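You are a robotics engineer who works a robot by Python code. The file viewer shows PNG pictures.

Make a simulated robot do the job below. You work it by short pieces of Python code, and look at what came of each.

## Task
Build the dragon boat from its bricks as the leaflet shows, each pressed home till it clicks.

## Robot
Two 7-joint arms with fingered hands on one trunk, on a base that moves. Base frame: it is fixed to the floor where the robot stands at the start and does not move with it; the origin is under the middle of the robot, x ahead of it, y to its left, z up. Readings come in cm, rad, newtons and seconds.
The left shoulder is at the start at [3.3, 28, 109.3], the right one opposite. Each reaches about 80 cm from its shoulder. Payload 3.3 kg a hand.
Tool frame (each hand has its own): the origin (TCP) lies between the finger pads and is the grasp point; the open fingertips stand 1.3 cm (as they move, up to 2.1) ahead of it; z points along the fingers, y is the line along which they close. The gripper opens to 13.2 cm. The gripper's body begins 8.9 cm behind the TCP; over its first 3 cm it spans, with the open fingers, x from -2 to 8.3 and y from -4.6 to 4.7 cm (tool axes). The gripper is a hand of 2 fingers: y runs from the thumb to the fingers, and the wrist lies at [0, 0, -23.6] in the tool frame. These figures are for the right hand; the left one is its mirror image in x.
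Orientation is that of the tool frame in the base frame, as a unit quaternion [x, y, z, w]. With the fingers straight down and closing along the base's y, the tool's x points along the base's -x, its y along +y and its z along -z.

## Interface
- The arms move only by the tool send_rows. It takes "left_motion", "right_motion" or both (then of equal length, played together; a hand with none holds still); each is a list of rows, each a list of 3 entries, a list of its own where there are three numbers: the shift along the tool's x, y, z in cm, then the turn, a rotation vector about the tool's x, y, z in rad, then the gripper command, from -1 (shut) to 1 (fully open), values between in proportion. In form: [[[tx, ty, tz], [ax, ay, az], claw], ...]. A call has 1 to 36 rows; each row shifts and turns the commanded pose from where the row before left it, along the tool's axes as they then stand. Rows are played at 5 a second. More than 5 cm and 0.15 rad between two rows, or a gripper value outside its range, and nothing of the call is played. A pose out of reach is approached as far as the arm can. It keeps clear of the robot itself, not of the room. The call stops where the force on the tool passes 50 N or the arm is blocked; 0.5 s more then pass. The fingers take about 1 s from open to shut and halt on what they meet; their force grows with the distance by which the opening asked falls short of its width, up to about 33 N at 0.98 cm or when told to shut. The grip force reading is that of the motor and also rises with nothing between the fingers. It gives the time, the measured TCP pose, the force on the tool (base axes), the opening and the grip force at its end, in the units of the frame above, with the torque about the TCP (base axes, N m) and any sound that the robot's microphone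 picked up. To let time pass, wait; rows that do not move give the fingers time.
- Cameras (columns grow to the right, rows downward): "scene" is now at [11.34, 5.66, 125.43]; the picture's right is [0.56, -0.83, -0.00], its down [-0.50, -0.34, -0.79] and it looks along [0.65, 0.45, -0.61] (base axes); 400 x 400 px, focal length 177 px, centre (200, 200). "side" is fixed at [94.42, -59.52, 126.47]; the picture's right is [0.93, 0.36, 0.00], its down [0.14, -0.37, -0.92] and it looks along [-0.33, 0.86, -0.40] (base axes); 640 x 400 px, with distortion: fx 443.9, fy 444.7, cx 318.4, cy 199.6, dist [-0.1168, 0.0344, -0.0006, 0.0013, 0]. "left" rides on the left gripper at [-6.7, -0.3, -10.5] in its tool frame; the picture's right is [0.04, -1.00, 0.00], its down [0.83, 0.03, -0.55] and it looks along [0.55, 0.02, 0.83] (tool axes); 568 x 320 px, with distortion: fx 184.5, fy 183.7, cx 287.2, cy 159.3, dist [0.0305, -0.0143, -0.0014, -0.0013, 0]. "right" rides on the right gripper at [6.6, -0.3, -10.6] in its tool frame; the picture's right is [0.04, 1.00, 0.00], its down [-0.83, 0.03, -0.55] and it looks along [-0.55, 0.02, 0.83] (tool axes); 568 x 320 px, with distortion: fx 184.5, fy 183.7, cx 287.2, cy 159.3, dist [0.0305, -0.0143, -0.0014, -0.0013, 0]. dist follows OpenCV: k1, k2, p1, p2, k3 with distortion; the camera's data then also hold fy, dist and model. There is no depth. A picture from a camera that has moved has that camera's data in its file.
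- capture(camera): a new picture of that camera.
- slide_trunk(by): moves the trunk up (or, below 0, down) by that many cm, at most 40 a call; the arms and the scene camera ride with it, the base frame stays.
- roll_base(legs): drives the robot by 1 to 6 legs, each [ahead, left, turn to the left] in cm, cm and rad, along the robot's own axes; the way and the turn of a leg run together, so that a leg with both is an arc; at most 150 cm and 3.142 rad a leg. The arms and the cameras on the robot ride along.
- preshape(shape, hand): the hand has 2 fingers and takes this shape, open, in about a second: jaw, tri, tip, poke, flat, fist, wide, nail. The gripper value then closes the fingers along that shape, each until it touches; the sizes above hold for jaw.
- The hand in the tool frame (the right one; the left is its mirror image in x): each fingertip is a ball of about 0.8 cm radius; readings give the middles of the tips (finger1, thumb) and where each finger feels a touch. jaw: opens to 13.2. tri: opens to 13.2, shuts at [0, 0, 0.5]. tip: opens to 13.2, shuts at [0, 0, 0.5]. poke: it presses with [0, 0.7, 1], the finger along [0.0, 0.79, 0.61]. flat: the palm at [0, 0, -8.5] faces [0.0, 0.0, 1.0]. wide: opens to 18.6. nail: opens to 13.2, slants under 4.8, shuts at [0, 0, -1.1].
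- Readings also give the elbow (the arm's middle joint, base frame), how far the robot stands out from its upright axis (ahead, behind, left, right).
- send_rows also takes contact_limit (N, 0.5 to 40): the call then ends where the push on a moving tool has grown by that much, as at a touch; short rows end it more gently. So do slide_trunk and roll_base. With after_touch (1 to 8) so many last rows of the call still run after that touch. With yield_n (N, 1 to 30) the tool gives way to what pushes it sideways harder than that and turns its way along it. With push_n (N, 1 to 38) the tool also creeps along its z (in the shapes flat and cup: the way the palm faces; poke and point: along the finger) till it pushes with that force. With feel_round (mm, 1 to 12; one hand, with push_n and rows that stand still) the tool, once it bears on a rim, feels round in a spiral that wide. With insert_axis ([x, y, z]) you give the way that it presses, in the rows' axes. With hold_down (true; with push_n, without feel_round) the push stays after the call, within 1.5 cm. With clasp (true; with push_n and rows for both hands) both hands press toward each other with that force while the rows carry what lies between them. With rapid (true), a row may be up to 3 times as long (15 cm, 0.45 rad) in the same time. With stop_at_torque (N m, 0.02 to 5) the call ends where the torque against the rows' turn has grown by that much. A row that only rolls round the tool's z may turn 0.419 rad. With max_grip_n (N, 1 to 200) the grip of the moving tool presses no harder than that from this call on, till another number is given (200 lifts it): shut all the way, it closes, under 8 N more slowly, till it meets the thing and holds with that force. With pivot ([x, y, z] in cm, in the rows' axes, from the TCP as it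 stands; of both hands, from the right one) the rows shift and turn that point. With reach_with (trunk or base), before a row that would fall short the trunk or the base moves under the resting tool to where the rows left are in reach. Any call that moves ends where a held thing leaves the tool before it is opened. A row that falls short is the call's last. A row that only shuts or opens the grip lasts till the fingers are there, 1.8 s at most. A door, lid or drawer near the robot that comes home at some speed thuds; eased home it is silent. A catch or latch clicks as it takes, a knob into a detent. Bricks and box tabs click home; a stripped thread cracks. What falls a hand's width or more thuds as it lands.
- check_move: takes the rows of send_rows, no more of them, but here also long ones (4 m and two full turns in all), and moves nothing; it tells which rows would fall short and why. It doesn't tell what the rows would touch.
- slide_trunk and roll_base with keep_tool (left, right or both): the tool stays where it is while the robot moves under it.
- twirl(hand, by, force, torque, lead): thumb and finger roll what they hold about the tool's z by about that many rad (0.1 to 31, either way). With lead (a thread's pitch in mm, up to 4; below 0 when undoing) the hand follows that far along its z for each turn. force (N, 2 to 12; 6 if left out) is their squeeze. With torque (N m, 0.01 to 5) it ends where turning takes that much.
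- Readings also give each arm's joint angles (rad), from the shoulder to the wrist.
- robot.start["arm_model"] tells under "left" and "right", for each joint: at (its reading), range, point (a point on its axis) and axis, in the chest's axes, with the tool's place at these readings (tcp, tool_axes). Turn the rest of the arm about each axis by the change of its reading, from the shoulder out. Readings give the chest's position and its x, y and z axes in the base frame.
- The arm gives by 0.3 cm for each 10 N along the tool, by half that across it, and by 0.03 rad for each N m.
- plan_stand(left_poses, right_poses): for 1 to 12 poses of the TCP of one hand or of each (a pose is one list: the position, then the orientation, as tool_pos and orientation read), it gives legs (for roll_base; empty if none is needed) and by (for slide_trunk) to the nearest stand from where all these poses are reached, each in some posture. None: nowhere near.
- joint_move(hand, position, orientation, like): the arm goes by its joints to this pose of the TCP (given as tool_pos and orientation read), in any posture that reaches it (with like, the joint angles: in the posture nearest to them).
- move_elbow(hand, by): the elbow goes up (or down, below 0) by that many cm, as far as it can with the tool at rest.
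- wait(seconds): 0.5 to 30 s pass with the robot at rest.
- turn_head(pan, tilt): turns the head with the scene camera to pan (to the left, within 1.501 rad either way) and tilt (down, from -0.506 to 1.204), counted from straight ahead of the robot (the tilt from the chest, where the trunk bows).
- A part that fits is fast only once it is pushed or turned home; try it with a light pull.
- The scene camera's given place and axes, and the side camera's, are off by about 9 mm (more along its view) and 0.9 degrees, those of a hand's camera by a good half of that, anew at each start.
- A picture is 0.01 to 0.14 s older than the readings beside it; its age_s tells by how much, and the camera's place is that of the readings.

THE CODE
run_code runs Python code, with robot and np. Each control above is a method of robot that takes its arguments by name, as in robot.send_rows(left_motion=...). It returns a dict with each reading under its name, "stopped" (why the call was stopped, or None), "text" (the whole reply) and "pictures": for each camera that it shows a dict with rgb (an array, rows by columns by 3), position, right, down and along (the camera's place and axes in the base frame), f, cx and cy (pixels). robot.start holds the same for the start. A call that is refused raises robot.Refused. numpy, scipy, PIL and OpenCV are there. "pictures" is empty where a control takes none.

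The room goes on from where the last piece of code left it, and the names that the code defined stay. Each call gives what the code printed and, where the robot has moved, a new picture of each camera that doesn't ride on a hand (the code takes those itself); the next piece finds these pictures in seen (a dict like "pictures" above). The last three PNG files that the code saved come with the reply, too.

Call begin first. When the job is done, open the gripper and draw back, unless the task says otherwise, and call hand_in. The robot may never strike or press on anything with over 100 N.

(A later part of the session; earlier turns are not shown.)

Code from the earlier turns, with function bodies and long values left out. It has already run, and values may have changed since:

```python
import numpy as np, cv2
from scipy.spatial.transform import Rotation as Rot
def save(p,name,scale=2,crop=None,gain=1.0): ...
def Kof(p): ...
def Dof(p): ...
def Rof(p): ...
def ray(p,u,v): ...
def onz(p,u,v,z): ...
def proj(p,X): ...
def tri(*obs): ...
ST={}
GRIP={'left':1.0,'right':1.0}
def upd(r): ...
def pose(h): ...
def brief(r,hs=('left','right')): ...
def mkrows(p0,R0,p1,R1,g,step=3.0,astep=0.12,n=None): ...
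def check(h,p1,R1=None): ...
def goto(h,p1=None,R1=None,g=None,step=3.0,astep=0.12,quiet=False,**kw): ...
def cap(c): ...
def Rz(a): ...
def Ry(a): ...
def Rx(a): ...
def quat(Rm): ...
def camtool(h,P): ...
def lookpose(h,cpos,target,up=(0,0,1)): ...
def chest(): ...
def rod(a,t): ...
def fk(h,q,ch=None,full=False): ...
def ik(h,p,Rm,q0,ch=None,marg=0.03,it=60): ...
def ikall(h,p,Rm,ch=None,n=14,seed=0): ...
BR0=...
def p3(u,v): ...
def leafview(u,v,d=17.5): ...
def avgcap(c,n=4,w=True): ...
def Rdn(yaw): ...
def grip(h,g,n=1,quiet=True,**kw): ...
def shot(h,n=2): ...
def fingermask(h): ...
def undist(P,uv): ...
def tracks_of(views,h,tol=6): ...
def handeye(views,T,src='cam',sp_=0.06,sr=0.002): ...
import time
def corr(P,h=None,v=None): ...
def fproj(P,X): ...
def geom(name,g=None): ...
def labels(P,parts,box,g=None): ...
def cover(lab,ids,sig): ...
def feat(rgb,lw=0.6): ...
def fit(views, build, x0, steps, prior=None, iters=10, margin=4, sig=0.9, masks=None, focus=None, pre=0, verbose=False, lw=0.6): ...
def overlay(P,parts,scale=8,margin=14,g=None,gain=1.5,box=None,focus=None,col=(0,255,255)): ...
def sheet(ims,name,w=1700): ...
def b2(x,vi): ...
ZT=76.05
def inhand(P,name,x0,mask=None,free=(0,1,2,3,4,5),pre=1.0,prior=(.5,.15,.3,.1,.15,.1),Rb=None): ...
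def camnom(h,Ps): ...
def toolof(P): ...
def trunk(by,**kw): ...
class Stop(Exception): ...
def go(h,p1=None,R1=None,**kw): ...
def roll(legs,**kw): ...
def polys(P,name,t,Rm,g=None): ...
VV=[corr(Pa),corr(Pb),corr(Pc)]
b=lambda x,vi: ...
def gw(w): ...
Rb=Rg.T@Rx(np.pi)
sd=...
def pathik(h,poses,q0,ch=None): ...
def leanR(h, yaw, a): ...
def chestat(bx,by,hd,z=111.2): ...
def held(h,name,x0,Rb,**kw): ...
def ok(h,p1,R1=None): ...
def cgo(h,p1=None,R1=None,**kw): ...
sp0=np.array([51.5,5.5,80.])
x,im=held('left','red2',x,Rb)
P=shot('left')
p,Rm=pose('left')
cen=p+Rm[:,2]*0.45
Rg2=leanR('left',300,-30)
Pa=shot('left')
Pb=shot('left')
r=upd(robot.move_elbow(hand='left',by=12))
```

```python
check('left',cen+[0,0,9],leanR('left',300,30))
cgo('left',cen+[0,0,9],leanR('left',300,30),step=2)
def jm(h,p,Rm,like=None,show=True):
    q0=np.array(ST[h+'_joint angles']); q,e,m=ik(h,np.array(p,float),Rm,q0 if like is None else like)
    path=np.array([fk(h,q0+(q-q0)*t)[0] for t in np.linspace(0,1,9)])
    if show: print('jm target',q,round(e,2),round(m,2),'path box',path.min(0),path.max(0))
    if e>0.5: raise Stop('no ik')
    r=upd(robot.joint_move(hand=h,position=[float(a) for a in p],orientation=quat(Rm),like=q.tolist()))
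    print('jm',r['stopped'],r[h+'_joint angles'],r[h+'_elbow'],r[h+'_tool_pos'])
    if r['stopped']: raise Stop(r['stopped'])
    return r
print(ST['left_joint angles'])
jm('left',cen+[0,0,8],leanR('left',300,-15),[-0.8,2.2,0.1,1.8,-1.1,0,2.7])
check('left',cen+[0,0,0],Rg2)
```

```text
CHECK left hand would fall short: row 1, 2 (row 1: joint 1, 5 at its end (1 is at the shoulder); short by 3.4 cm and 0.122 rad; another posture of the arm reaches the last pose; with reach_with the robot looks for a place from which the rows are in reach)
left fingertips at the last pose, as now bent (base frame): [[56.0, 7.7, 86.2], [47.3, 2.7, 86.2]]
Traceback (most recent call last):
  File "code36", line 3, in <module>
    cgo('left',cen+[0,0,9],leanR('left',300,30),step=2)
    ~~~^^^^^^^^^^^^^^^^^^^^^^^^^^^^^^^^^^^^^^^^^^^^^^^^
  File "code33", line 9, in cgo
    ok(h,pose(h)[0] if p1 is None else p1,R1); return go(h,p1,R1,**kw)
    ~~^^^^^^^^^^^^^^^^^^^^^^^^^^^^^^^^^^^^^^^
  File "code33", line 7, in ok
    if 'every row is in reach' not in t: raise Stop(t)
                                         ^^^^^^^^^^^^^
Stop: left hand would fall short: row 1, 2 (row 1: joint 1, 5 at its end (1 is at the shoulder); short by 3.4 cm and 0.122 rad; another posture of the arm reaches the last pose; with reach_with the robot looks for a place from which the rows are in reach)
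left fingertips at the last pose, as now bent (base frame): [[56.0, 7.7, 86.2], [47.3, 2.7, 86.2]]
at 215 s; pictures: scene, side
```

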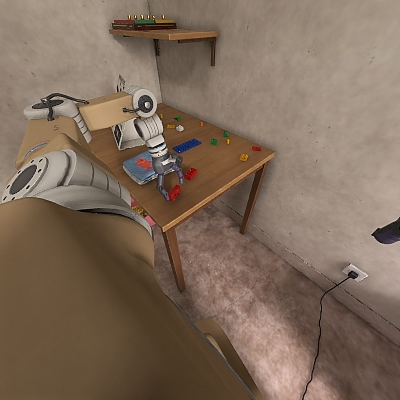

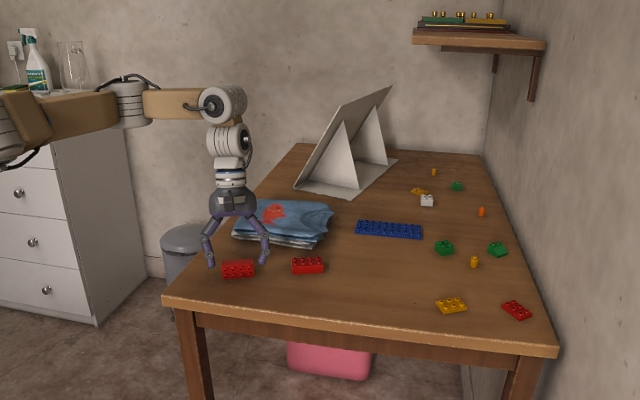

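```python
def jm(h,p,Rm,like=None,show=True):
    q0=np.array(ST[h+'_joint angles']); q,e,m=ik(h,np.array(p,float),Rm,q0 if like is None else like)
    path=np.array([fk(h,q0+(q-q0)*t)[0] for t in np.linspace(0,1,9)])
    if show: print('jm target',q,round(e,2),round(m,2),'path box',path.min(0),path.max(0))
    if e>0.5: raise Stop('no ik')
    r=upd(robot.joint_move(hand=h,position=[float(a) for a in p],orientation=quat(Rm),like=q.tolist()))
    print('jm',r['stopped'],r[h+'_joint angles'],r[h+'_elbow'],r[h+'_tool_pos'])
    if r['stopped']: raise Stop(r['stopped'])
    return r
trunk(7); print(ST['left_joint angles'])
jm('left',cen+[0,0,9],leanR('left',300,-15),[-0.8,2.2,0.1,1.8,-1.1,0,2.7])
check('left',cen+[0,0,0],Rg2)
print(pathik('left',[(cen,leanR('left',300,a)) for a in(-30,0,20,40,55,60)],ST['left_joint angles']))
```

```text
trunk None [-46.2, 29.9] [25.72, -51.31, 117.97] [0.9995, -0.0022, -0.0319] [32.9, 31.0, 66.6, 34.0] [51.51, 5.08, 86.94] [53.17, -51.92, 118.09] [25.07, -51.42, -0.003]
[-1.15, 1.48, 1.192, 1.562, -1.468, 0.201, 2.019]
jm target [-0.663  2.116  0.124  1.848 -1.09   0.115  2.651] 0.0 0.35 path box [51.298  1.153 84.686] [53.846  5.173 87.209]
jm None [-0.66, 2.101, 0.136, 1.852, -1.108, 0.11, 2.646] [39.27, 1.65, 127.94] [51.62, 5.2, 86.51]
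CHECK left hand would fall short: row 2 (row 2: joint 1, 2, 7 at its end (1 is at the shoulder); short by 1.1 cm and 0.035 rad; another posture of the arm reaches the last pose; with reach_with the robot looks for a place from which the rows are in reach)
left fingertips at the last pose, as now bent (base frame): [[55.7, 7.9, 77.0], [47.0, 2.9, 76.9]]
(0.03, np.float64(2.48), [array([-1.122,  2.483,  0.032,  1.775, -0.759,  0.051,  2.972]), array([-0.871,  1.9  ,  0.116,  1.651, -0.75 ,  0.142,  2.414]), array([-0.617,  1.655, -0.041,  1.429, -0.721,  0.464,  2.091]), array([ 0.443,  1.417, -1.027,  0.94 , -0.911,  0.918,  1.681]), array([ 0.563,  1.235, -1.46 ,  0.532, -0.444,  1.482,  1.905]), array([ 0.443,  1.065, -1.364,  0.202, -0.025,  1.72 ,  2.25 ])])
at 219 s; pictures: scene, side
```

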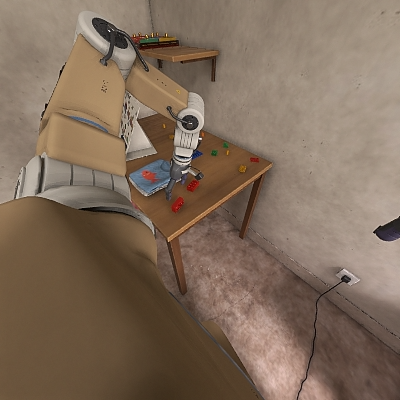

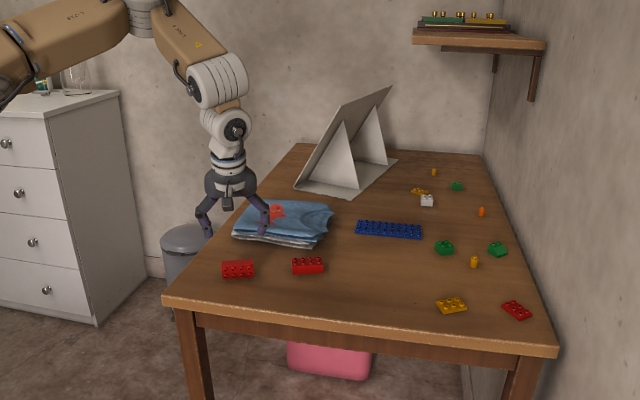

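```python
trunk(-6.5)
Pa=shot('left')
Rg2=leanR('left',300,-25)
cgo('left',cen+[0,0,2.0],Rg2,step=1,astep=0.08); Pb=shot('left'); print(ST['left_joint angles'])
Rs=leanR('left',300,65)@Rb; print(Rs)
VV=[corr(Pa),corr(Pb)]
b=lambda x,vi:([('red2',x[:3],Rz(x[3])@Rs)],None)
c0=cen-Rs[:,2]*0.96; c0[2]=ZT+1.58
xx,sd,tot=fit(VV,b,[*c0,0],[.03,.03,.03,.01],pre=2.5,iters=10); print(c0,xx,sd)
sheet([overlay(P,b(xx,0)[0],scale=6,margin=20) for P in VV],'a.png')
```

```text
trunk None [-39.7, 36.4] [26.09, -51.24, 111.58] [0.9984, -0.0023, -0.0559] [35.6, 31.0, 61.2, 34.0] [51.59, 5.06, 79.89] [53.24, -52.02, 111.69] [25.07, -51.41, -0.003]
[-0.826, 2.222, 0.253, 1.871, -1.187, 0.051, 2.803]
[[ 0.866 -0.001  0.499]
 [ 0.499 -0.001 -0.866]
 [ 0.002  1.    -0.   ]]
[51.055  6.004 77.63 ] [50.83   6.181 77.541  0.006] [0.004 0.006 0.007 0.001]
at 222 s; pictures: scene, side, a.png
```

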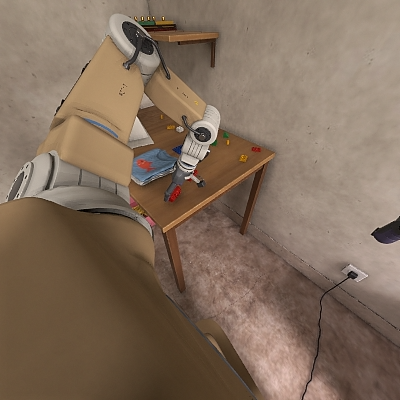

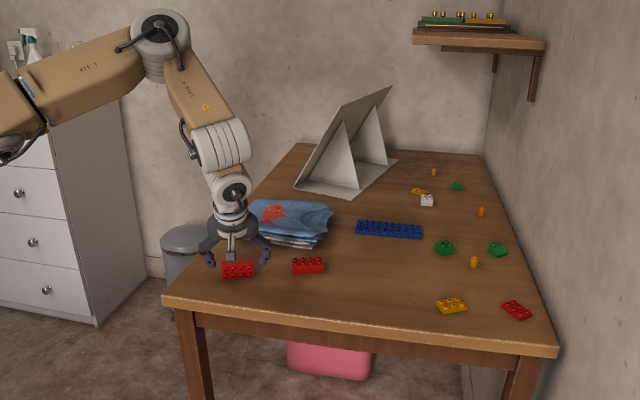

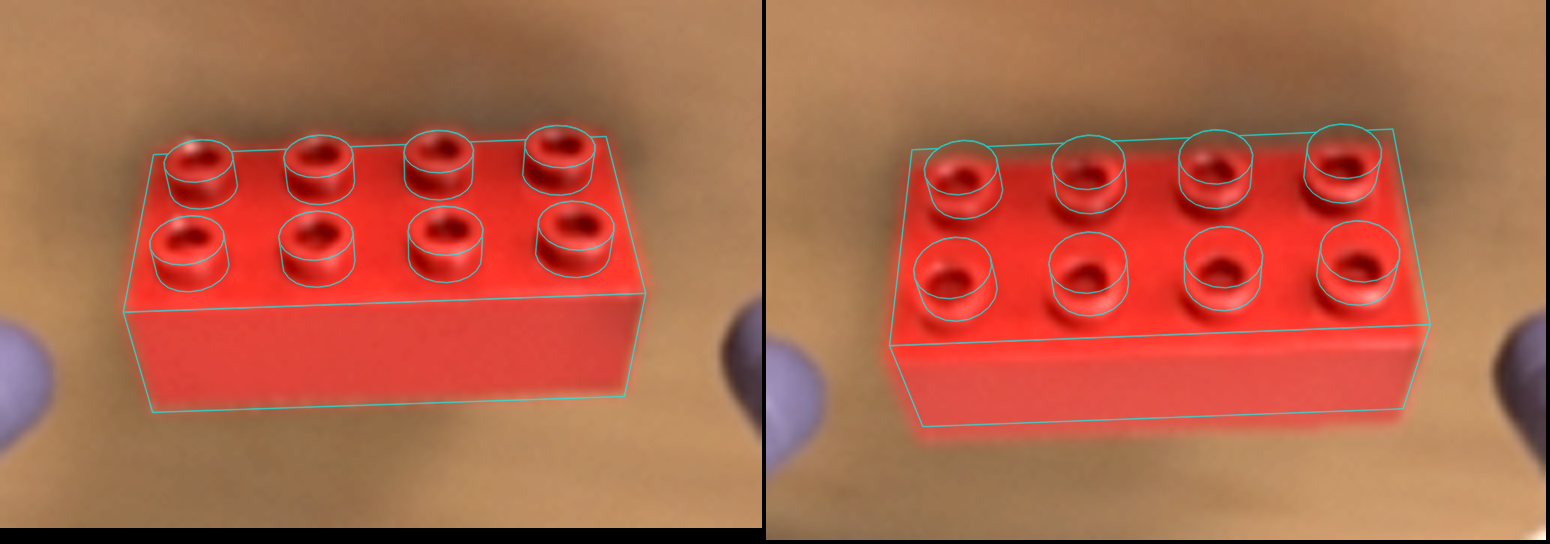

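```python
cen=xx[:3]+Rs[:,2]*1.1; cen[2]=ZT+1.55
pg=cen-Rg2[:,2]*0.45
cgo('left',pg,Rg2,step=0.5,contact_limit=3)
r=grip('left',gw(6.7),2); r=grip('left',-1,3,quiet=False,max_grip_n=15)
go('left',pg+[0,0,2.0],Rg2,step=0.5)
Rb=Rg2.T@Rs; x,im=held('left','red2',np.r_[Rg2.T@(xx[:3]-pg),0,0,0],Rb)
Rm=leanR('left',300,60)
cgo('left',pg+[0,0,2.0],Rm,step=1,astep=0.05); print(ST['left_joint angles'])
r=goto('left',[pg[0],pg[1],76.9],Rm,step=0.15,contact_limit=2)
P=shot('left'); save(P,'l.png',2)
```

```text
t=225.5 stopped=None
  left p=[51.5, 5.06, 78.13] q=[0.487, 0.846, 0.11, -0.187] F=[-0.8, 0.4, -1.1] T=[0.01, 0.0, 0.01] w=5.78 gf=15.0
  | left_mean force: [0.06, -0.13, -0.03]
  | left_touch: [[-0.01, 3.24, 0.41], [-0.04, -3.08, 0.33]]
  | right_mean force: [-0.13, -0.08, -0.05]
  | left joints allow a turn about the tool's z of: [5.934, -0.175]
in hand [ 1.104  0.031  1.076 -0.006 -0.008  0.003] 5.78 [51.55, 4.87, 79.91]
[0.571, 1.532, -1.29, 0.899, -0.642, 1.463, 1.84]
t=239.0 stopped=stopped in row 21 (left hand): the force on the tool changed by as much as was asked; the commanded pose now lies on the row's line, as far along as the tool got
  left p=[51.47, 5.11, 77.35] q=[0.432, 0.75, -0.251, 0.433] F=[-0.7, -1.1, 0.8] T=[-0.03, -0.06, -0.01] w=5.77 gf=14.8
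  | left_touch: [[0.01, 3.26, 0.51], [0.01, -3.12, 0.43]]
  | left joints allow a turn about the tool's z of: [6.283, -1.571]
  | stopped in row 21 (left hand): the force on the tool changed by as much as was asked; the commanded pose now lies on the row's line, as far along as the tool got
at 240 s; pictures: scene, side, l.png
```

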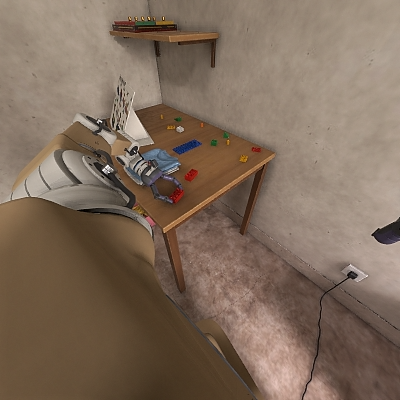

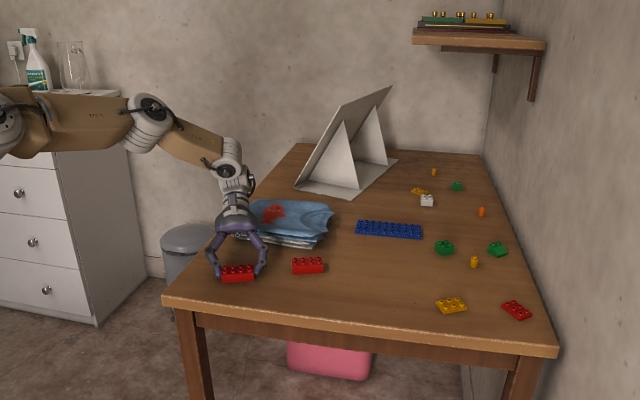

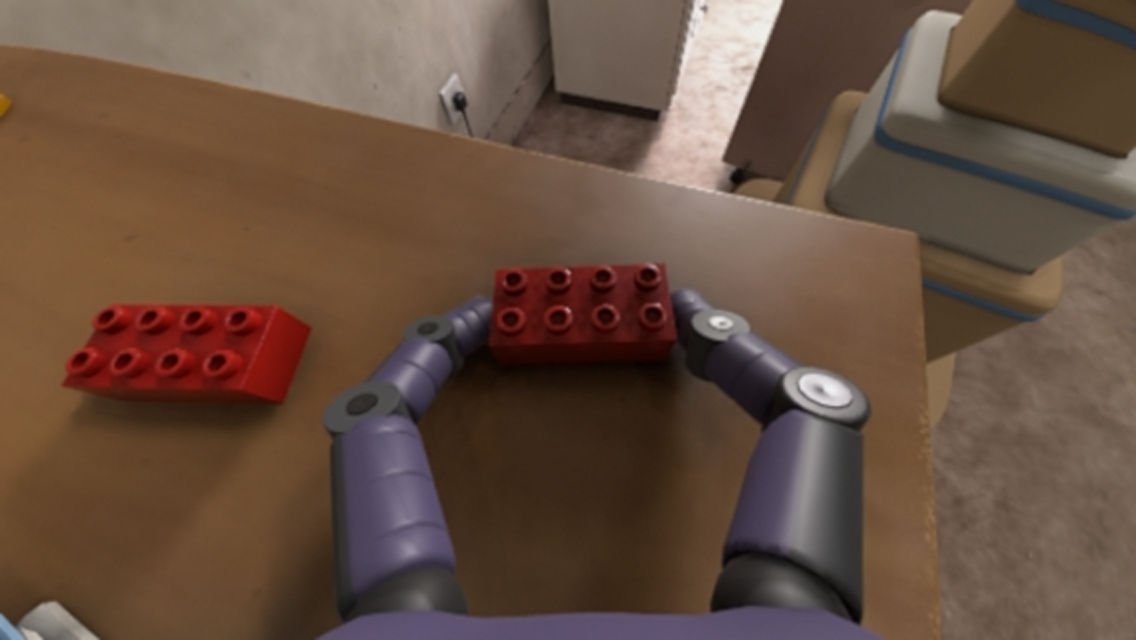

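```python
Q=corr(P); 
grip('left',gw(6.6),2); grip('left',gw(8.4),2)
cgo('left',pose('left')[0]+[0,0,9],leanR('left',300,55),step=1.5)
pts=[onz(Q,u/2,v/2,ZT) for u,v in[(918,233),(700,188),(400,122),(100,60),(938,600)]]; print(np.array(pts))
print(ST['left_joint angles'])
jm('left',[51,5,95],leanR('left',300,0),[-0.66,2.1,0.13,1.85,-1.1,0.11,2.3])
P=shot('left'); save(P,'l.png',2.5)
```

```text
[[41.175 -6.037 76.05 ]
 [50.35  -4.362 76.05 ]
 [66.555 -1.462 76.05 ]
 [88.903  2.722 76.05 ]
 [38.86   7.503 76.05 ]]
[0.564, 1.763, -1.134, 1.187, -0.721, 1.314, 1.937]
jm target [ 0.052  2.264 -0.258  1.811 -1.139  0.609  2.382] 0.0 0.3 path box [50.82   4.95  86.721] [51.19   5.303 95.   ]
jm None [0.086, 2.253, -0.253, 1.826, -1.178, 0.602, 2.372] [30.29, -0.55, 129.28] [50.96, 5.01, 94.92]
at 245 s; pictures: scene, side, l.png
```

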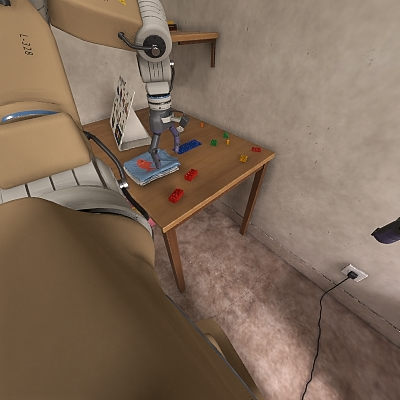

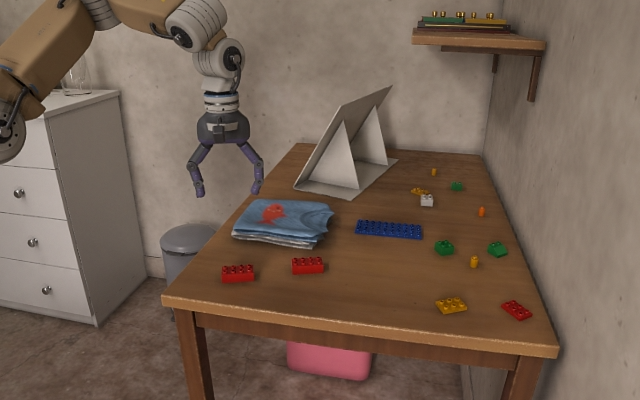

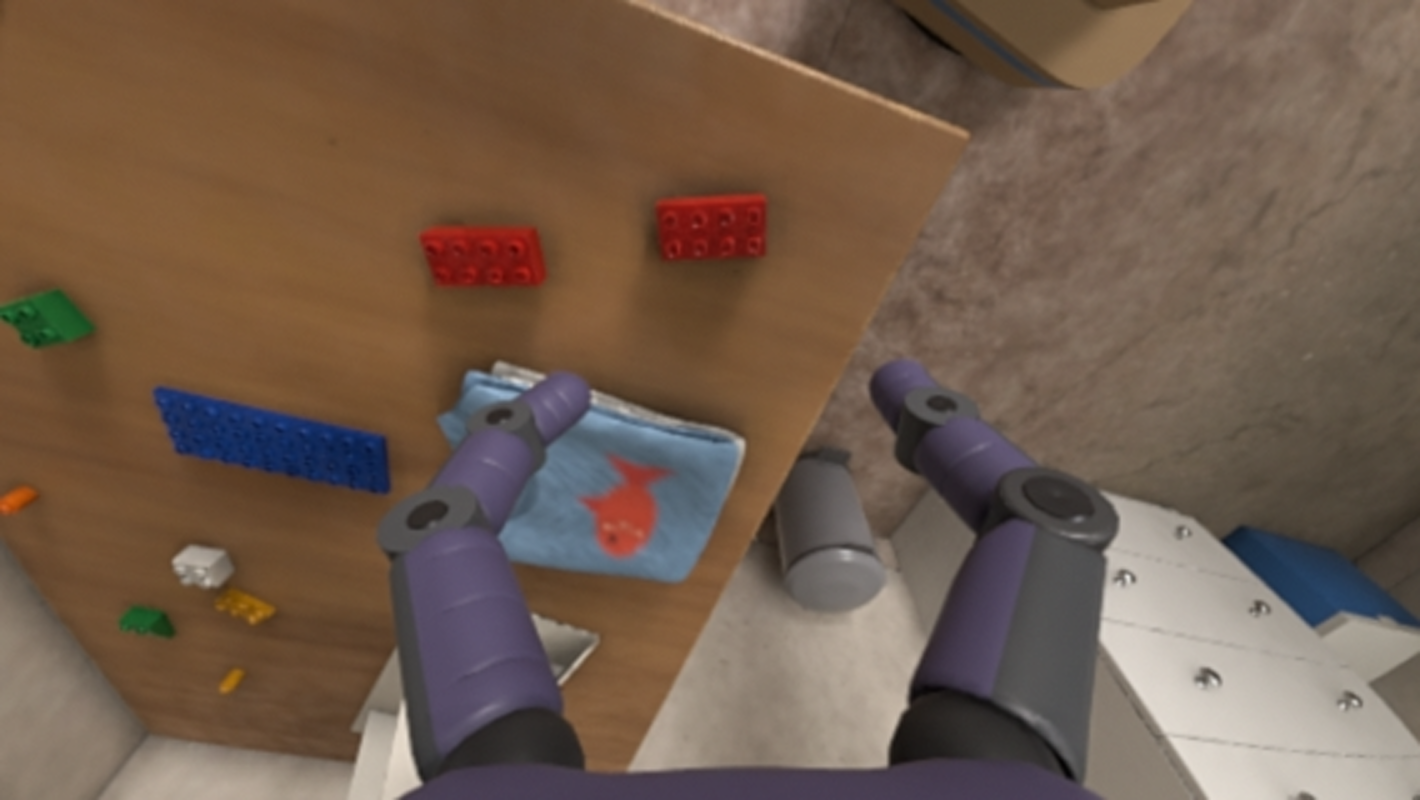

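```python
TO=np.array([41.18,-6.04]);TA=np.radians(10.4);TRm=Rz(TA)[:2,:2]
def uv(p): return TRm.T@(np.array(p[:2])-TO)
def xy(u,v): return TO+TRm@np.array([u,v])
BR0['red2']=(51.5,5.1)
for n,p in BR0.items(): print(n,uv(p).round(1),end='; ')
print('shelf',uv((66.7,106.4)),uv((105.5,51)),'corner',uv((112,6.5)))
t0=time.time()
for z in(104,116):
  ch=chestat(0,0,0,z); print('z',z)
  for X in(60,50,40,30,20,10,0):
    row=''
    for Y in(90,80,70,60,50,40,30,20,10,0):
        best=[]
        for q0 in([-0.7,2.2,0.1,1.4,-0.7,0.5,0],[2.0,0.6,2.1,1.3,0.8,0.5,0]):
            az=np.degrees(np.arctan2(Y-28,X))
            q,e,m=ik('left',np.array([X,Y,79.]),Rdn(az+(110 if q0[0]<0 else 70)),q0,ch,it=40)
            best.append('%.2f'%m if e<0.2 else ' -- ')
        row+=' '+'/'.join(best)
    print('%3d'%X,row)
print(time.time()-t0)
```

```text
red1 [25.8 15.6]; red2 [12.2  9.1]; blue [42. 36.]; yp1 [54.6  6.9]; rp [66.5  7.5]; yc1 [61.1 23.8]; g1 [55.  29.5]; g2 [67.1 30.5]; cone [66.8 50.7]; white [52.2 56.3]; yp2 [50.2 62.7]; g3 [61.8 68.2]; yc2 [55.6 80.6]; shelf [ 45.398 105.986] [73.56  44.492] corner [71.92 -0.45]
z 104
 60   -- / --   -- / --   -- / --   -- / --   -- / --   -- / --   -- / --   -- / --   -- / --   -- / -- 
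 50   -- / --   -- / --   -- / --   -- / --   -- /0.20  -- /0.28  -- /0.10  -- / --   -- / --   -- / -- 
 40   -- / --   -- / --  0.04/ --  0.22/0.36 0.24/0.38 0.17/0.16 0.03/0.03  -- / --   -- / --   -- / -- 
 30   -- / --   -- / --  0.41/0.45 0.42/0.44 0.41/0.42 0.25/0.10 0.13/ --   -- / --   -- / --   -- / -- 
 20   -- / --  0.48/0.32 0.49/0.48 0.41/0.47 0.19/0.19  -- / --   -- / --   -- / --   -- / --   -- / -- 
 10   -- / --  0.66/0.16 0.37/0.44 0.23/0.44  -- / --   -- / --   -- / --   -- / --   -- / --   -- / -- 
  0   -- / --  0.61/ --  0.24/0.32 0.03/0.39  -- / --   -- / --   -- / --   -- / --   -- / --   -- / -- 
z 116
 60   -- / --   -- / --   -- / --   -- / --   -- / --   -- / --   -- / --   -- / --   -- / --   -- / -- 
 50   -- / --   -- / --   -- / --   -- / --   -- / --   -- /0.26  -- /0.14  -- /0.03  -- /0.03  -- / -- 
 40   -- / --   -- / --   -- / --   -- /0.30 0.06/0.38 0.04/0.18  -- /0.03  -- / --   -- / --   -- / -- 
 30   -- / --   -- / --  0.03/0.25 0.33/0.43 0.35/0.43 0.21/0.16 0.03/ --   -- / --   -- / --   -- / -- 
 20   -- / --   -- / --  0.63/0.47 0.68/0.50 0.36/0.36 0.08/0.08  -- / --   -- / --   -- / --   -- / -- 
 10   -- / --  0.29/0.10 0.64/0.60 0.51/0.57 0.16/0.17  -- / --   -- / --   -- / --   -- / --   -- / -- 
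  0   -- / --  0.56/0.34 0.55/0.57 0.41/0.54 0.13/0.13  -- / --   -- / --   -- / --   -- / --   -- / -- 
10.83605670928955
at 245 s; pictures: none, as the robot has not moved
```

```python
q0=np.array(ST['right_joint angles']); cp,cR=chest()
for q in([0,0,0,0.1,0,0,0],[-0.4,0.2,0,1.0,0,0,0],[0.0,0.25,0,0.5,0,0.2,0],[-0.5,0.25,0,1.2,0,-0.6,0]):
    p,Rm,pts,_=fk('right',q,None,True); print(q,(p-cp).round(0),Rm[:,2].round(2),(pts[3]-cp).round(0),(pts[5]-cp).round(0))
qh=np.array([-0.2,0.25,0,0.6,0,0.0,0])
for t in np.linspace(0,1,9):
    p,Rm,pts,_=fk('right',q0+(qh-q0)*t,None,True); print(p.round(0),uv(p).round(0),pts[3].round(0))
```

```text
[0, 0, 0, 0.1, 0, 0, 0] [  2. -28. -80.] [ 0.05 -0.   -1.  ] [  3. -28. -29.] [  1. -28. -56.]
[-0.4, 0.2, 0, 1.0, 0, 0, 0] [ 16. -40. -71.] [ 0.52 -0.11 -0.84] [ -8. -34. -27.] [  3. -37. -51.]
[0.0, 0.25, 0, 0.5, 0, 0.2, 0] [ 26. -46. -71.] [ 0.6  -0.19 -0.77] [  3. -35. -28.] [ 12. -42. -53.]
[-0.5, 0.25, 0, 1.2, 0, -0.6, 0] [  5. -43. -71.] [ 0.06 -0.21 -0.98] [-11. -35. -25.] [  3. -39. -48.]
[ 53. -52. 112.] [  3. -47.] [ 40. -70. 136.]
[ 53. -44. 109.] [  5. -39.] [ 48. -72. 131.]
[ 55. -37. 110.] [  8. -33.] [ 54. -73. 123.]
[ 62. -34. 111.] [ 15. -31.] [ 57. -75. 113.]
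[ 73. -37. 107.] [ 26. -36.] [ 56. -78. 103.]
[ 84. -46.  92.] [ 35. -47.] [ 51. -80.  94.]
[ 84. -61.  70.] [ 32. -62.] [ 44. -82.  87.]
[ 68. -79.  47.] [ 13. -77.] [ 34. -84.  83.]
[ 38. -98.  36.] [-19. -89.] [ 24. -87.  84.]
at 245 s; pictures: none, as the robot has not moved
```

```python
pr=np.array([25+17,-51.4-58,108.])
for yaw in(0,90,180,270):
    for o in ikall('right',pr,Rdn(yaw),n=10):
        path=np.array([fk('right',q0+(o[0]-q0)*t)[0] for t in np.linspace(0,1,9)])
        print(yaw,o[0].round(2),round(o[1],2),o[2].round(0),path.min(0).round(0),path.max(0).round(0))
```

```text
180 [ 2.7   0.14  1.43  1.73  1.19  1.02 -2.17] 0.27 [ 41. -86. 137.] [  -2. -116.  108.] [ 53. -40. 141.]
at 245 s; pictures: none, as the robot has not moved
```

```python
for q in([2.5,0.9,-1.8,1.6,-1.2,1.17,1.45],[2.5,1.2,-1.8,1.6,-1.2,1.0,1.45],[2.4,1.5,-1.8,1.7,-1.2,0.8,1.45],[2.2,1.7,-1.7,1.7,-1.1,0.8,1.45]):
    p,Rm,pts,_=fk('right',q,None,True); print(q,(p-cp).round(0),Rm[:,2].round(2),(pts[3]-cp).round(0),(pts[5]-cp).round(0))
    path=np.array([fk('right',q0+(np.array(q)-q0)*t)[0] for t in np.linspace(0,1,9)]); print('   ',path.min(0).round(0),path.max(0).round(0))
```

```text
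[2.5, 0.9, -1.8, 1.6, -1.2, 1.17, 1.45] [ 34. -21.   5.] [-0.06  0.74 -0.67] [ 15. -49.  15.] [ 35. -38.  21.]
    [ 53. -72. 112.] [ 60. -52. 118.]
[2.5, 1.2, -1.8, 1.6, -1.2, 1.0, 1.45] [ 38. -30.   5.] [ 0.24  0.81 -0.54] [ 10. -54.  10.] [ 32. -49.  18.]
    [ 53. -81. 112.] [ 64. -52. 119.]
[2.4, 1.5, -1.8, 1.7, -1.2, 0.8, 1.45] [ 38. -38.  -3.] [ 0.44  0.74 -0.51] [  5. -57.   3.] [ 28. -56.   9.]
    [ 53. -89. 109.] [ 66. -52. 117.]
[2.2, 1.7, -1.7, 1.7, -1.1, 0.8, 1.45] [ 37. -43.  -6.] [ 0.55  0.73 -0.41] [  1. -57.  -1.] [ 24. -60.   3.]
    [ 53. -94. 105.] [ 66. -52. 117.]
at 245 s; pictures: none, as the robot has not moved
```

```python
pr=np.array([25+12,-51.4-70,100.])
for yaw in(0,180):
    for o in ikall('right',pr,Rdn(yaw),n=12):
        path=np.array([fk('right',q0+(o[0]-q0)*t)[0] for t in np.linspace(0,1,9)])
        print(yaw,o[0].round(2),round(o[1],2),o[2].round(0),path.min(0).round(0),path.max(0).round(0))
C=seen['scene']
upd(robot.turn_head(pan=-0.9,tilt=0.7)); C2=cap('scene'); save(C2,'c.png',2)
```

```text
0 [2.71 0.61 1.43 1.39 1.06 0.92 0.82] 0.25 [ 38. -99. 132.] [  -3. -126.  100.] [ 53. -40. 151.]
0 [ 0.2   2.39 -0.89  1.38 -1.08  0.91 -0.4 ] 0.18 [  27. -101.  131.] [  37. -121.   85.] [ 65. -52. 112.]
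0 [-0.42  2.54 -1.7   1.39  1.02  0.93  0.8 ] 0.03 [ 38. -98. 132.] [  34. -121.   73.] [ 69. -52. 112.]
180 [ 2.66  0.63  1.38  1.35  1.18  0.88 -2.25] 0.28 [ 38. -99. 131.] [  -2. -126.  100.] [ 53. -40. 153.]
180 [ 0.25  2.33 -0.81  1.33 -1.25  0.85  2.64] 0.21 [  26. -102.  130.] [  37. -121.   86.] [ 65. -52. 112.]
180 [-0.44  2.53 -1.72  1.38  1.09  0.91 -2.3 ] 0.04 [ 38. -99. 131.] [  33. -121.   73.] [ 69. -52. 112.]
at 248 s; pictures: scene, side, c.png
```

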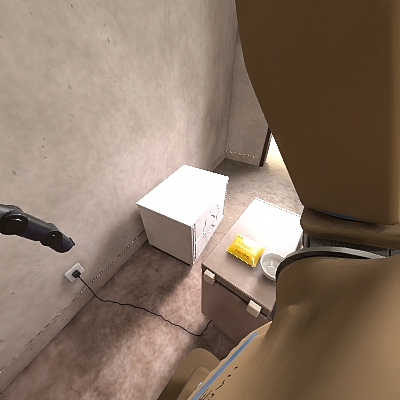

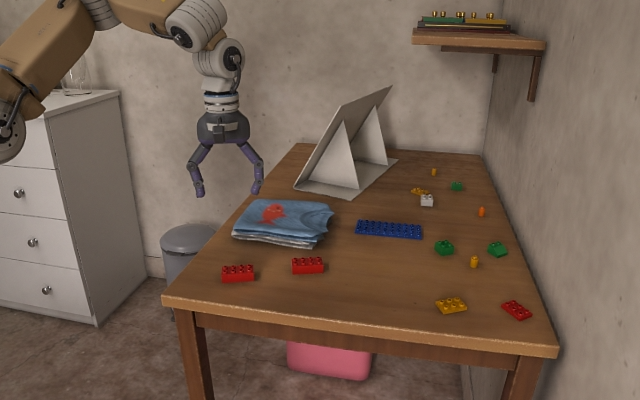

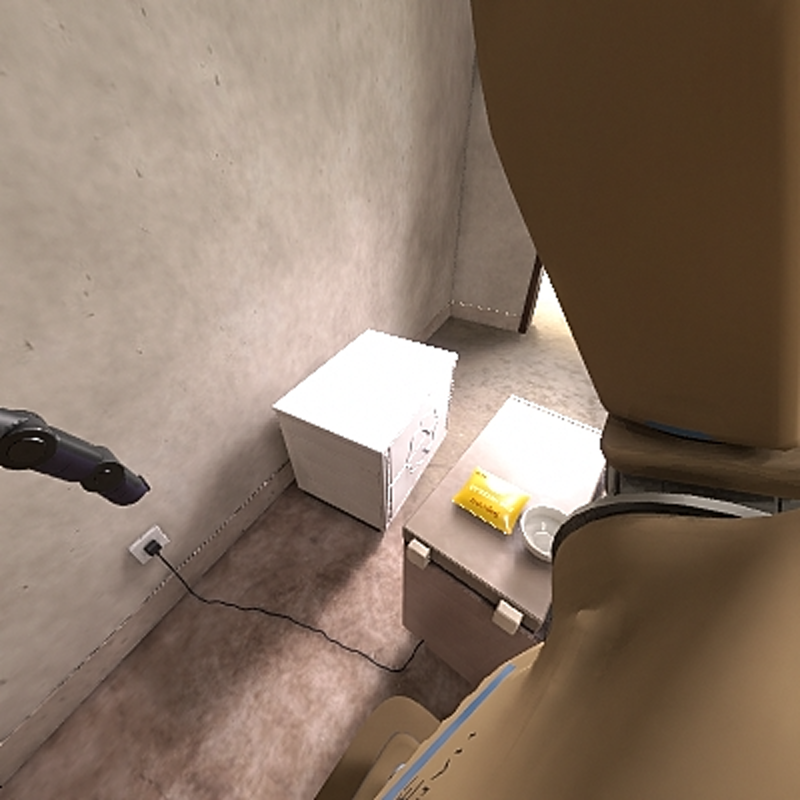

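```python
trunk(16)
jm('right',pr+[0,0,16],Rdn(0),[0.2,2.39,-0.89,1.38,-1.08,0.91,-0.4])
def baseuv():
    b=ST['robot x, y, heading']; return uv(b),np.degrees(b[2]-TA)
def driveto(u,v,hd=0,**kw):
    b=ST['robot x, y, heading']; d=xy(u,v)-b[:2]; dh=TA+np.radians(hd)-b[2]; legs=[]
    if abs(dh)>0.015: legs.append([0,0,float(dh)]); a=b[2]+dh
    else: a=b[2]
    l=Rz(a)[:2,:2].T@d
    if np.linalg.norm(l)>0.3: legs.append([float(l[0]),float(l[1]),0])
    if legs: roll(legs,**kw)
    print('base uv',baseuv(),'stands out',ST['stands out'])
print(baseuv())
driveto(-24,-40)
driveto(30,-36)
trunk(-16)
upd(robot.turn_head(pan=1.1,tilt=0.75))
```

```text
trunk None [-55.8, 20.3] [25.34, -51.34, 127.57] [0.9999, -0.0022, -0.0118] [32.9, 31.0, 61.2, 34.0] [50.93, 4.97, 111.01] [53.17, -51.82, 127.51] [25.07, -51.42, -0.003]
jm target [ 0.118  2.394 -0.884  1.381 -1.031  0.931 -0.359] 0.02 0.17 path box [  37.004 -121.41   101.028] [ 64.353 -52.045 127.764]
jm None [0.119, 2.41, -0.902, 1.398, -0.998, 0.944, -0.337] [26.31, -100.91, 148.09] [37.01, -121.4, 116.02]
(array([-24.037, -41.726]), np.float64(-10.571887338539247))
roll [24.74, -50.18, 0.181] None []
base uv (array([-24.138, -40.447]), np.float64(-0.029463908132100237)) stands out [32.9, 30.9, 61.0, 78.1]
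roll [76.98, -35.71, 0.184] None []
base uv (array([ 29.856, -35.645]), np.float64(0.1424234304071469)) stands out [32.7, 29.6, 61.0, 78.1]
trunk None [-39.8, 36.3] [78.05, -35.5, 111.79] [0.9817, 0.1825, -0.0535] [32.8, 29.7, 61.0, 78.1] [92.0, 24.66, 95.1] [101.69, -101.95, 99.96] [76.94, -35.72, 0.184]
at 267 s; pictures: scene, side
```

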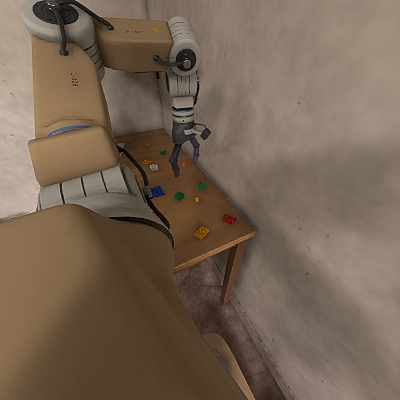

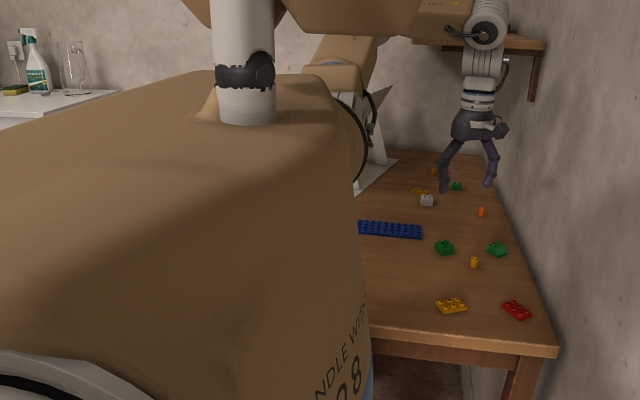

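```python
def T3(u,v,z): return np.r_[xy(u,v),z]
def Rt(yaw,lean=0): return leanR('left',yaw+np.degrees(TA),lean)
OBS=dict(wall=([73,-300,0],[99,300,300]),shelf=([44,43,117],[74,110,123]),strut=([52,50,113],[74,58,118]),post=([69,50,103],[74,58,118]),leaflet=([12,52,76],[37,98,103]),shirt=([3,22,76],[28,42,80]))
def clear(q,ch=None,h='left'):
    p,Rm,pts,_=fk(h,q,ch,True); sx=-1 if h=='left' else 1
    caps=[(pts[1],pts[3],7),(pts[3],pts[4],6.5),(pts[4],pts[5],6.5),(pts[5],p-Rm[:,2]*13,5),(p+Rm@[sx*6.7,0,-11],p+Rm@[sx*6.7,0,-12],2.5),(p+Rm@[0,5,-5],p+Rm@[0,-5,-5],2)]
    best={}
    for a,b,r in caps:
        X=np.linspace(a,b,8); X=np.c_[(X[:,:2]-TO)@TRm,X[:,2]]
        for n,(lo,hi) in OBS.items():
            d=np.linalg.norm(np.maximum(0,np.maximum(lo-X,X-np.array(hi))),axis=1).min()-r; best[n]=min(best.get(n,99),d)
    n=min(best,key=best.get); return round(float(best[n]),1),n
def plan_(poses,h='left',q0=None,ch=None):
    q=np.array(ST[h+'_joint angles'] if q0 is None else q0)
    for p,Rm in poses:
        q,e,m=ik(h,np.array(p,float),Rm,q,ch,it=40); print(uv(p).round(1),round(p[2],1),'e',round(e,2),'m',round(m,2),q.round(2),clear(q,ch,h))
def state(h='left'):
    p,Rm=pose(h); q=ST[h+'_joint angles']; print('uv',uv(p).round(2),p[2],'q',q,'clear',clear(q,None,h),'w',ST[h+'_width'])
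state()
cgo('left',T3(42,28,92),Rt(270,0),g=1); state()
P1=shot('left')
cgo('left',T3(42,30,92),Rt(270,-25)); state()
P2=shot('left')
save(P1,'a.png',2.5);save(P2,'b.png',2.5)
```

```text
uv [55.54 21.01] 95.02 q [0.103, 2.07, -0.063, 1.77, -1.459, 0.487, 2.292] clear (11.2, 'wall') w 8.18
uv [41.84 28.11] 92.04 q [0.557, 2.302, -0.941, 1.833, -1.11, 0.525, 1.454] clear (8.9, 'shelf') w 13.19
uv [42.27 30.15] 92.02 q [0.586, 2.354, -0.906, 2.231, -1.094, -0.038, 1.782] clear (16.8, 'shirt') w 13.19
at 271 s; pictures: scene, side, a.png, b.png
```

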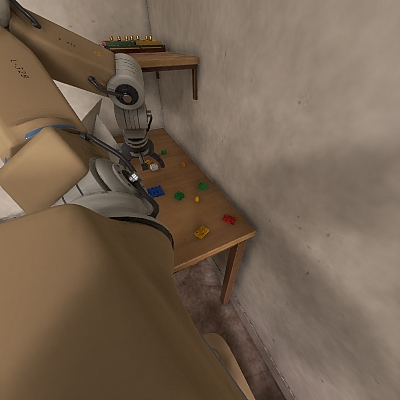

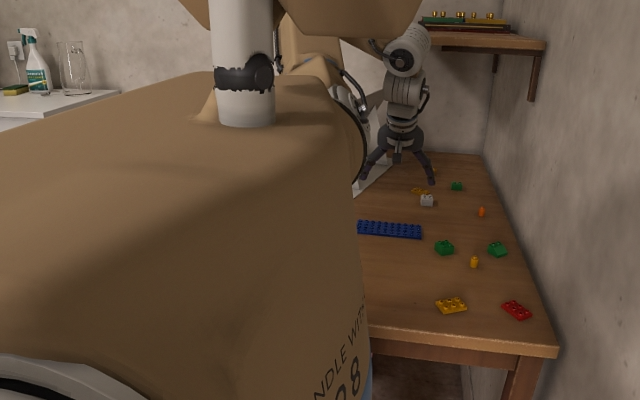

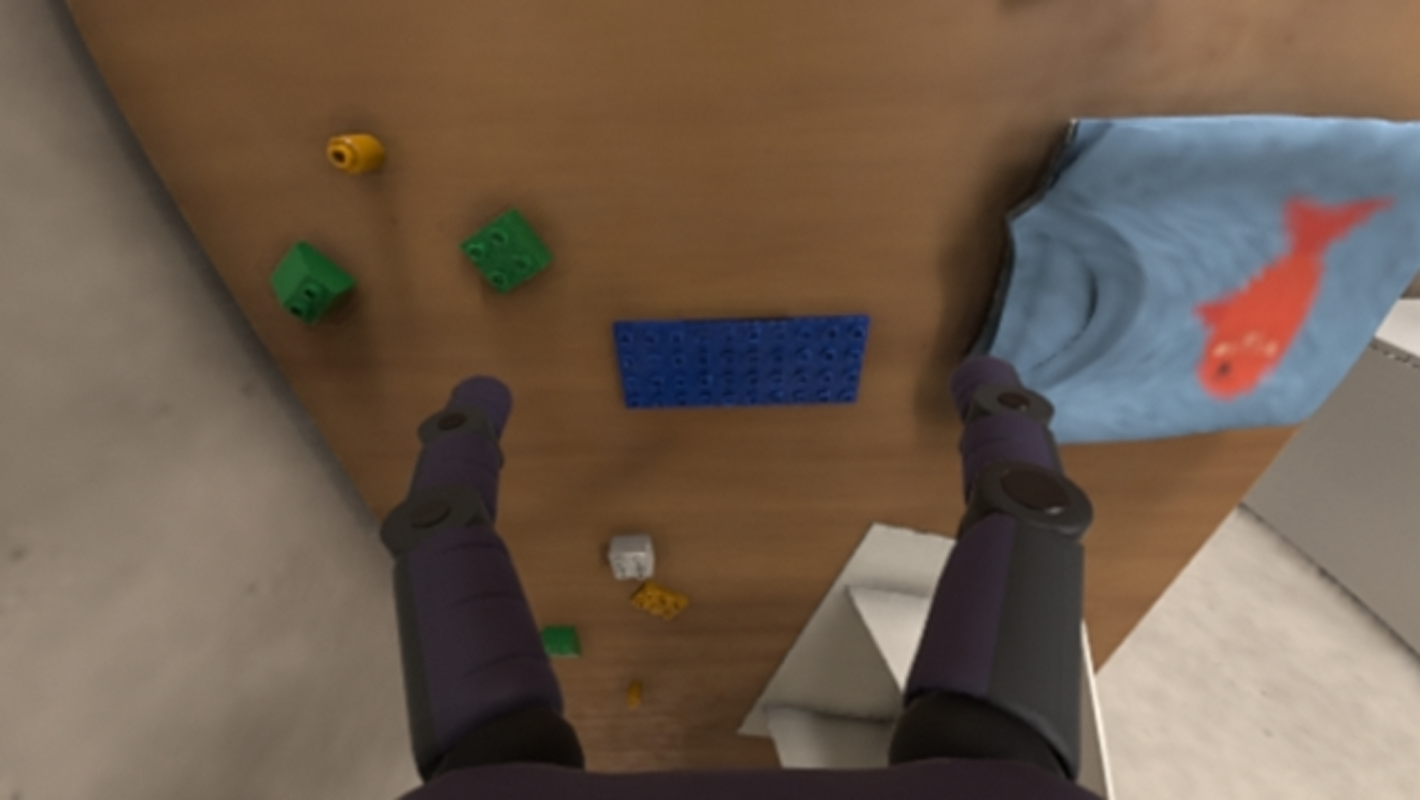

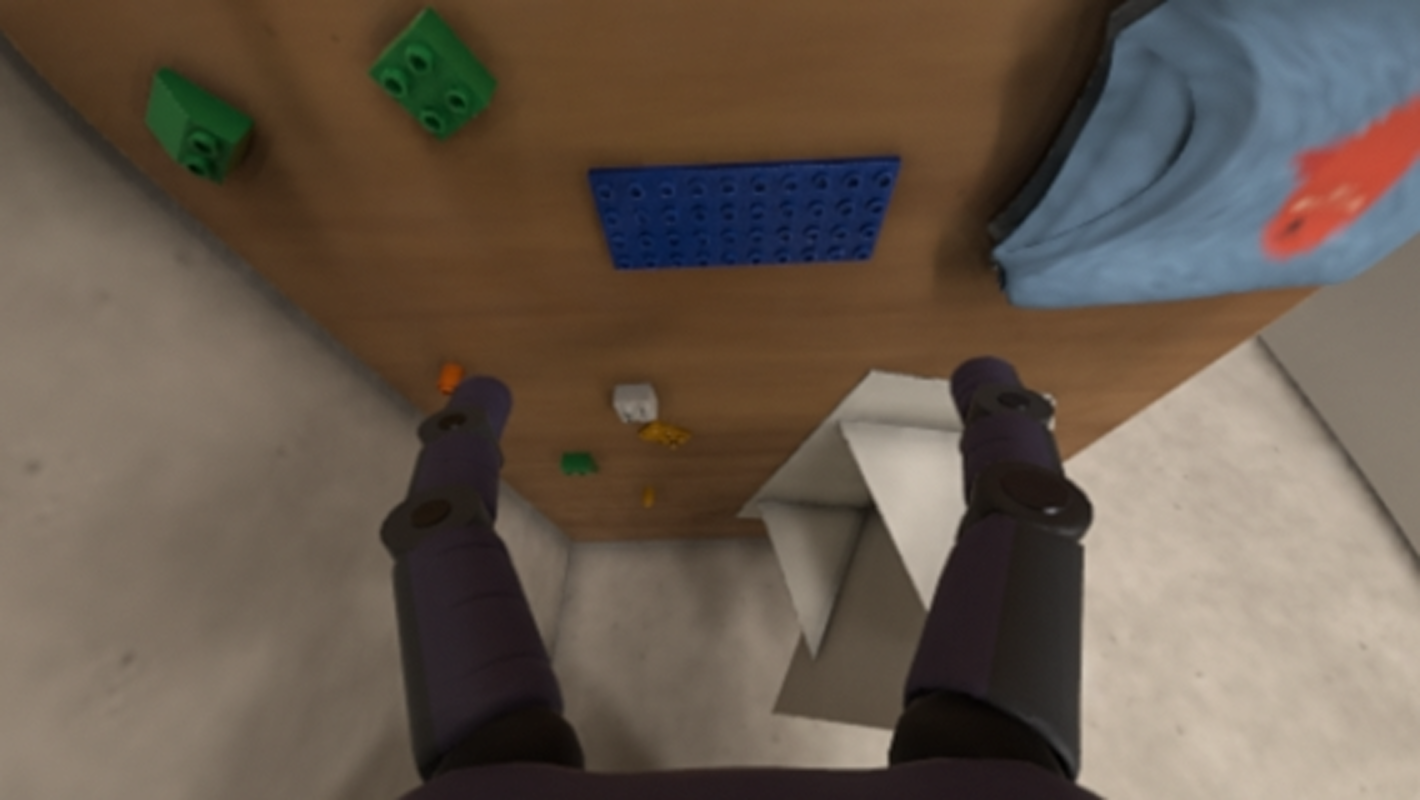

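```python
Q=corr(P1); c=onz(Q,742/2.5,362/2.5,ZT+.64); print(uv(c))
b=lambda x,vi:([('blue',x[:3],Rz(x[3]))],None)
xb,sd,tot=fit([corr(P1),corr(P2)],b,[c[0],c[1],ZT,TA],[.03,.03,.03,.005],pre=2,iters=10); print(xb,uv(xb),np.degrees(xb[3]-TA))
CB=[]
ub,vb=uv(xb)
plan=[(0,-1,81,270,0),(0,0,80,270,-25),(0,-2,80,270,20),(1,-1,81,225,0),(1,0,81,180,0),(1,0,80,180,-20),(1,0,81,135,0),(0,0,81,90,0),(0,0,80,90,25),(1,0,85,180,15)]
plan_([(T3(ub+a,vb+b_,z),Rt(y,l)) for a,b_,z,y,l in plan])
```

```text
[40.981 35.286]
[75.181 36.421 76.018  0.174] [41.108 35.625] -0.4022640922866669
[41.1 34.6] 81.0 e 0.0 m 0.57 [ 0.48  2.   -1.18  1.47 -0.89  0.45  1.29] (6.5, 'shelf')
[41.1 35.6] 80.0 e 0.01 m 0.5 [ 0.57  2.06 -1.3   1.92 -0.77 -0.26  1.57] (7.3, 'shirt')
[41.1 33.6] 80.0 e 0.01 m 0.72 [-0.35  1.85 -0.79  0.94 -0.71  1.16  1.21] (4.6, 'leaflet')
[42.1 34.6] 81.0 e 0.0 m 0.52 [ 0.19  2.05 -1.1   1.5  -0.65  0.53  0.66] (7.1, 'shelf')
[42.1 35.6] 81.0 e 0.0 m 0.5 [ 0.05  2.06 -1.1   1.46 -0.5   0.6  -0.06] (6.7, 'shelf')
[42.1 35.6] 80.0 e 0.01 m 0.48 [ 0.55  2.08 -1.65  1.52 -0.1   0.56 -0.09] (6.5, 'shirt')
[42.1 35.6] 81.0 e 0.01 m 0.48 [-0.04  2.09 -1.11  1.47 -0.38  0.61 -0.78] (6.8, 'shelf')
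[41.1 35.6] 81.0 e 0.01 m 0.44 [-0.12  2.13 -1.18  1.49 -0.2   0.62 -1.49] (7.1, 'shelf')
[41.1 35.6] 80.0 e 0.01 m 0.4 [ 0.    2.17 -1.15  1.95 -0.38 -0.19 -1.41] (7.3, 'shirt')
[42.1 35.6] 85.0 e 0.01 m 0.48 [-0.31  2.08 -0.64  1.27 -0.97  0.7  -0.23] (5.1, 'shelf')
at 271 s; pictures: none, as the robot has not moved
```

```python
plan[2]=(0,-2,80,270,12)
cgo('left',T3(ub,vb-3,84),Rt(270,0))
for a,b_,z,y,l in plan:
    cgo('left',T3(ub+a,vb+b_,z),Rt(y,l),step=2); CB.append(shot('left')); print(clear(ST['left_joint angles']),end=' ')
fm=fingermask('left'); fits=[];ims=[]
for P in CB:
    Q=corr(P)
    b=lambda x,vi:([('blue',x[:3],Rot.from_rotvec(x[3:6]).as_matrix()@Rz(xb[3]))],None)
    x,sd,tot=fit([Q],b,[*xb[:3],0,0,0],[.03,.03,.04,.005,.005,.003],pre=1.5,iters=9,masks=[fm]); fits.append(x); print(x-np.r_[xb[:3],0,0,0],tot)
    ims.append(overlay(Q,b(x,0)[0],scale=3,gain=2,margin=6))
sheet(ims,'a.png')
```

```text
(6.6, 'shelf') (7.2, 'shirt') (4.3, 'shelf') (6.8, 'shelf') (6.5, 'shelf') (6.6, 'shirt') (6.9, 'shelf') (7.0, 'shelf') (7.2, 'shirt') (5.0, 'shelf') [-0.068 -0.043 -0.038  0.    -0.005 -0.002] [3.0]
[-0.004  0.09  -0.063 -0.008 -0.004  0.003] [3.9]
[ 0.034  0.005 -0.012 -0.005 -0.001  0.001] [3.2]
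[ 0.094  0.037  0.022  0.001 -0.003 -0.   ] [2.9]
[ 0.149 -0.097 -0.044  0.017 -0.001 -0.   ] [3.5]
[ 0.082 -0.077  0.146  0.006  0.005 -0.001] [3.5]
[ 0.082 -0.167 -0.065  0.005 -0.003  0.001] [4.2]
[-0.004 -0.247  0.03   0.003 -0.002  0.001] [4.1]
[-0.011 -0.304 -0.115  0.015 -0.003 -0.   ] [3.8]
[ 0.159 -0.006 -0.125  0.01  -0.006  0.   ] [3.1]
at 294 s; pictures: scene, side, a.png
```

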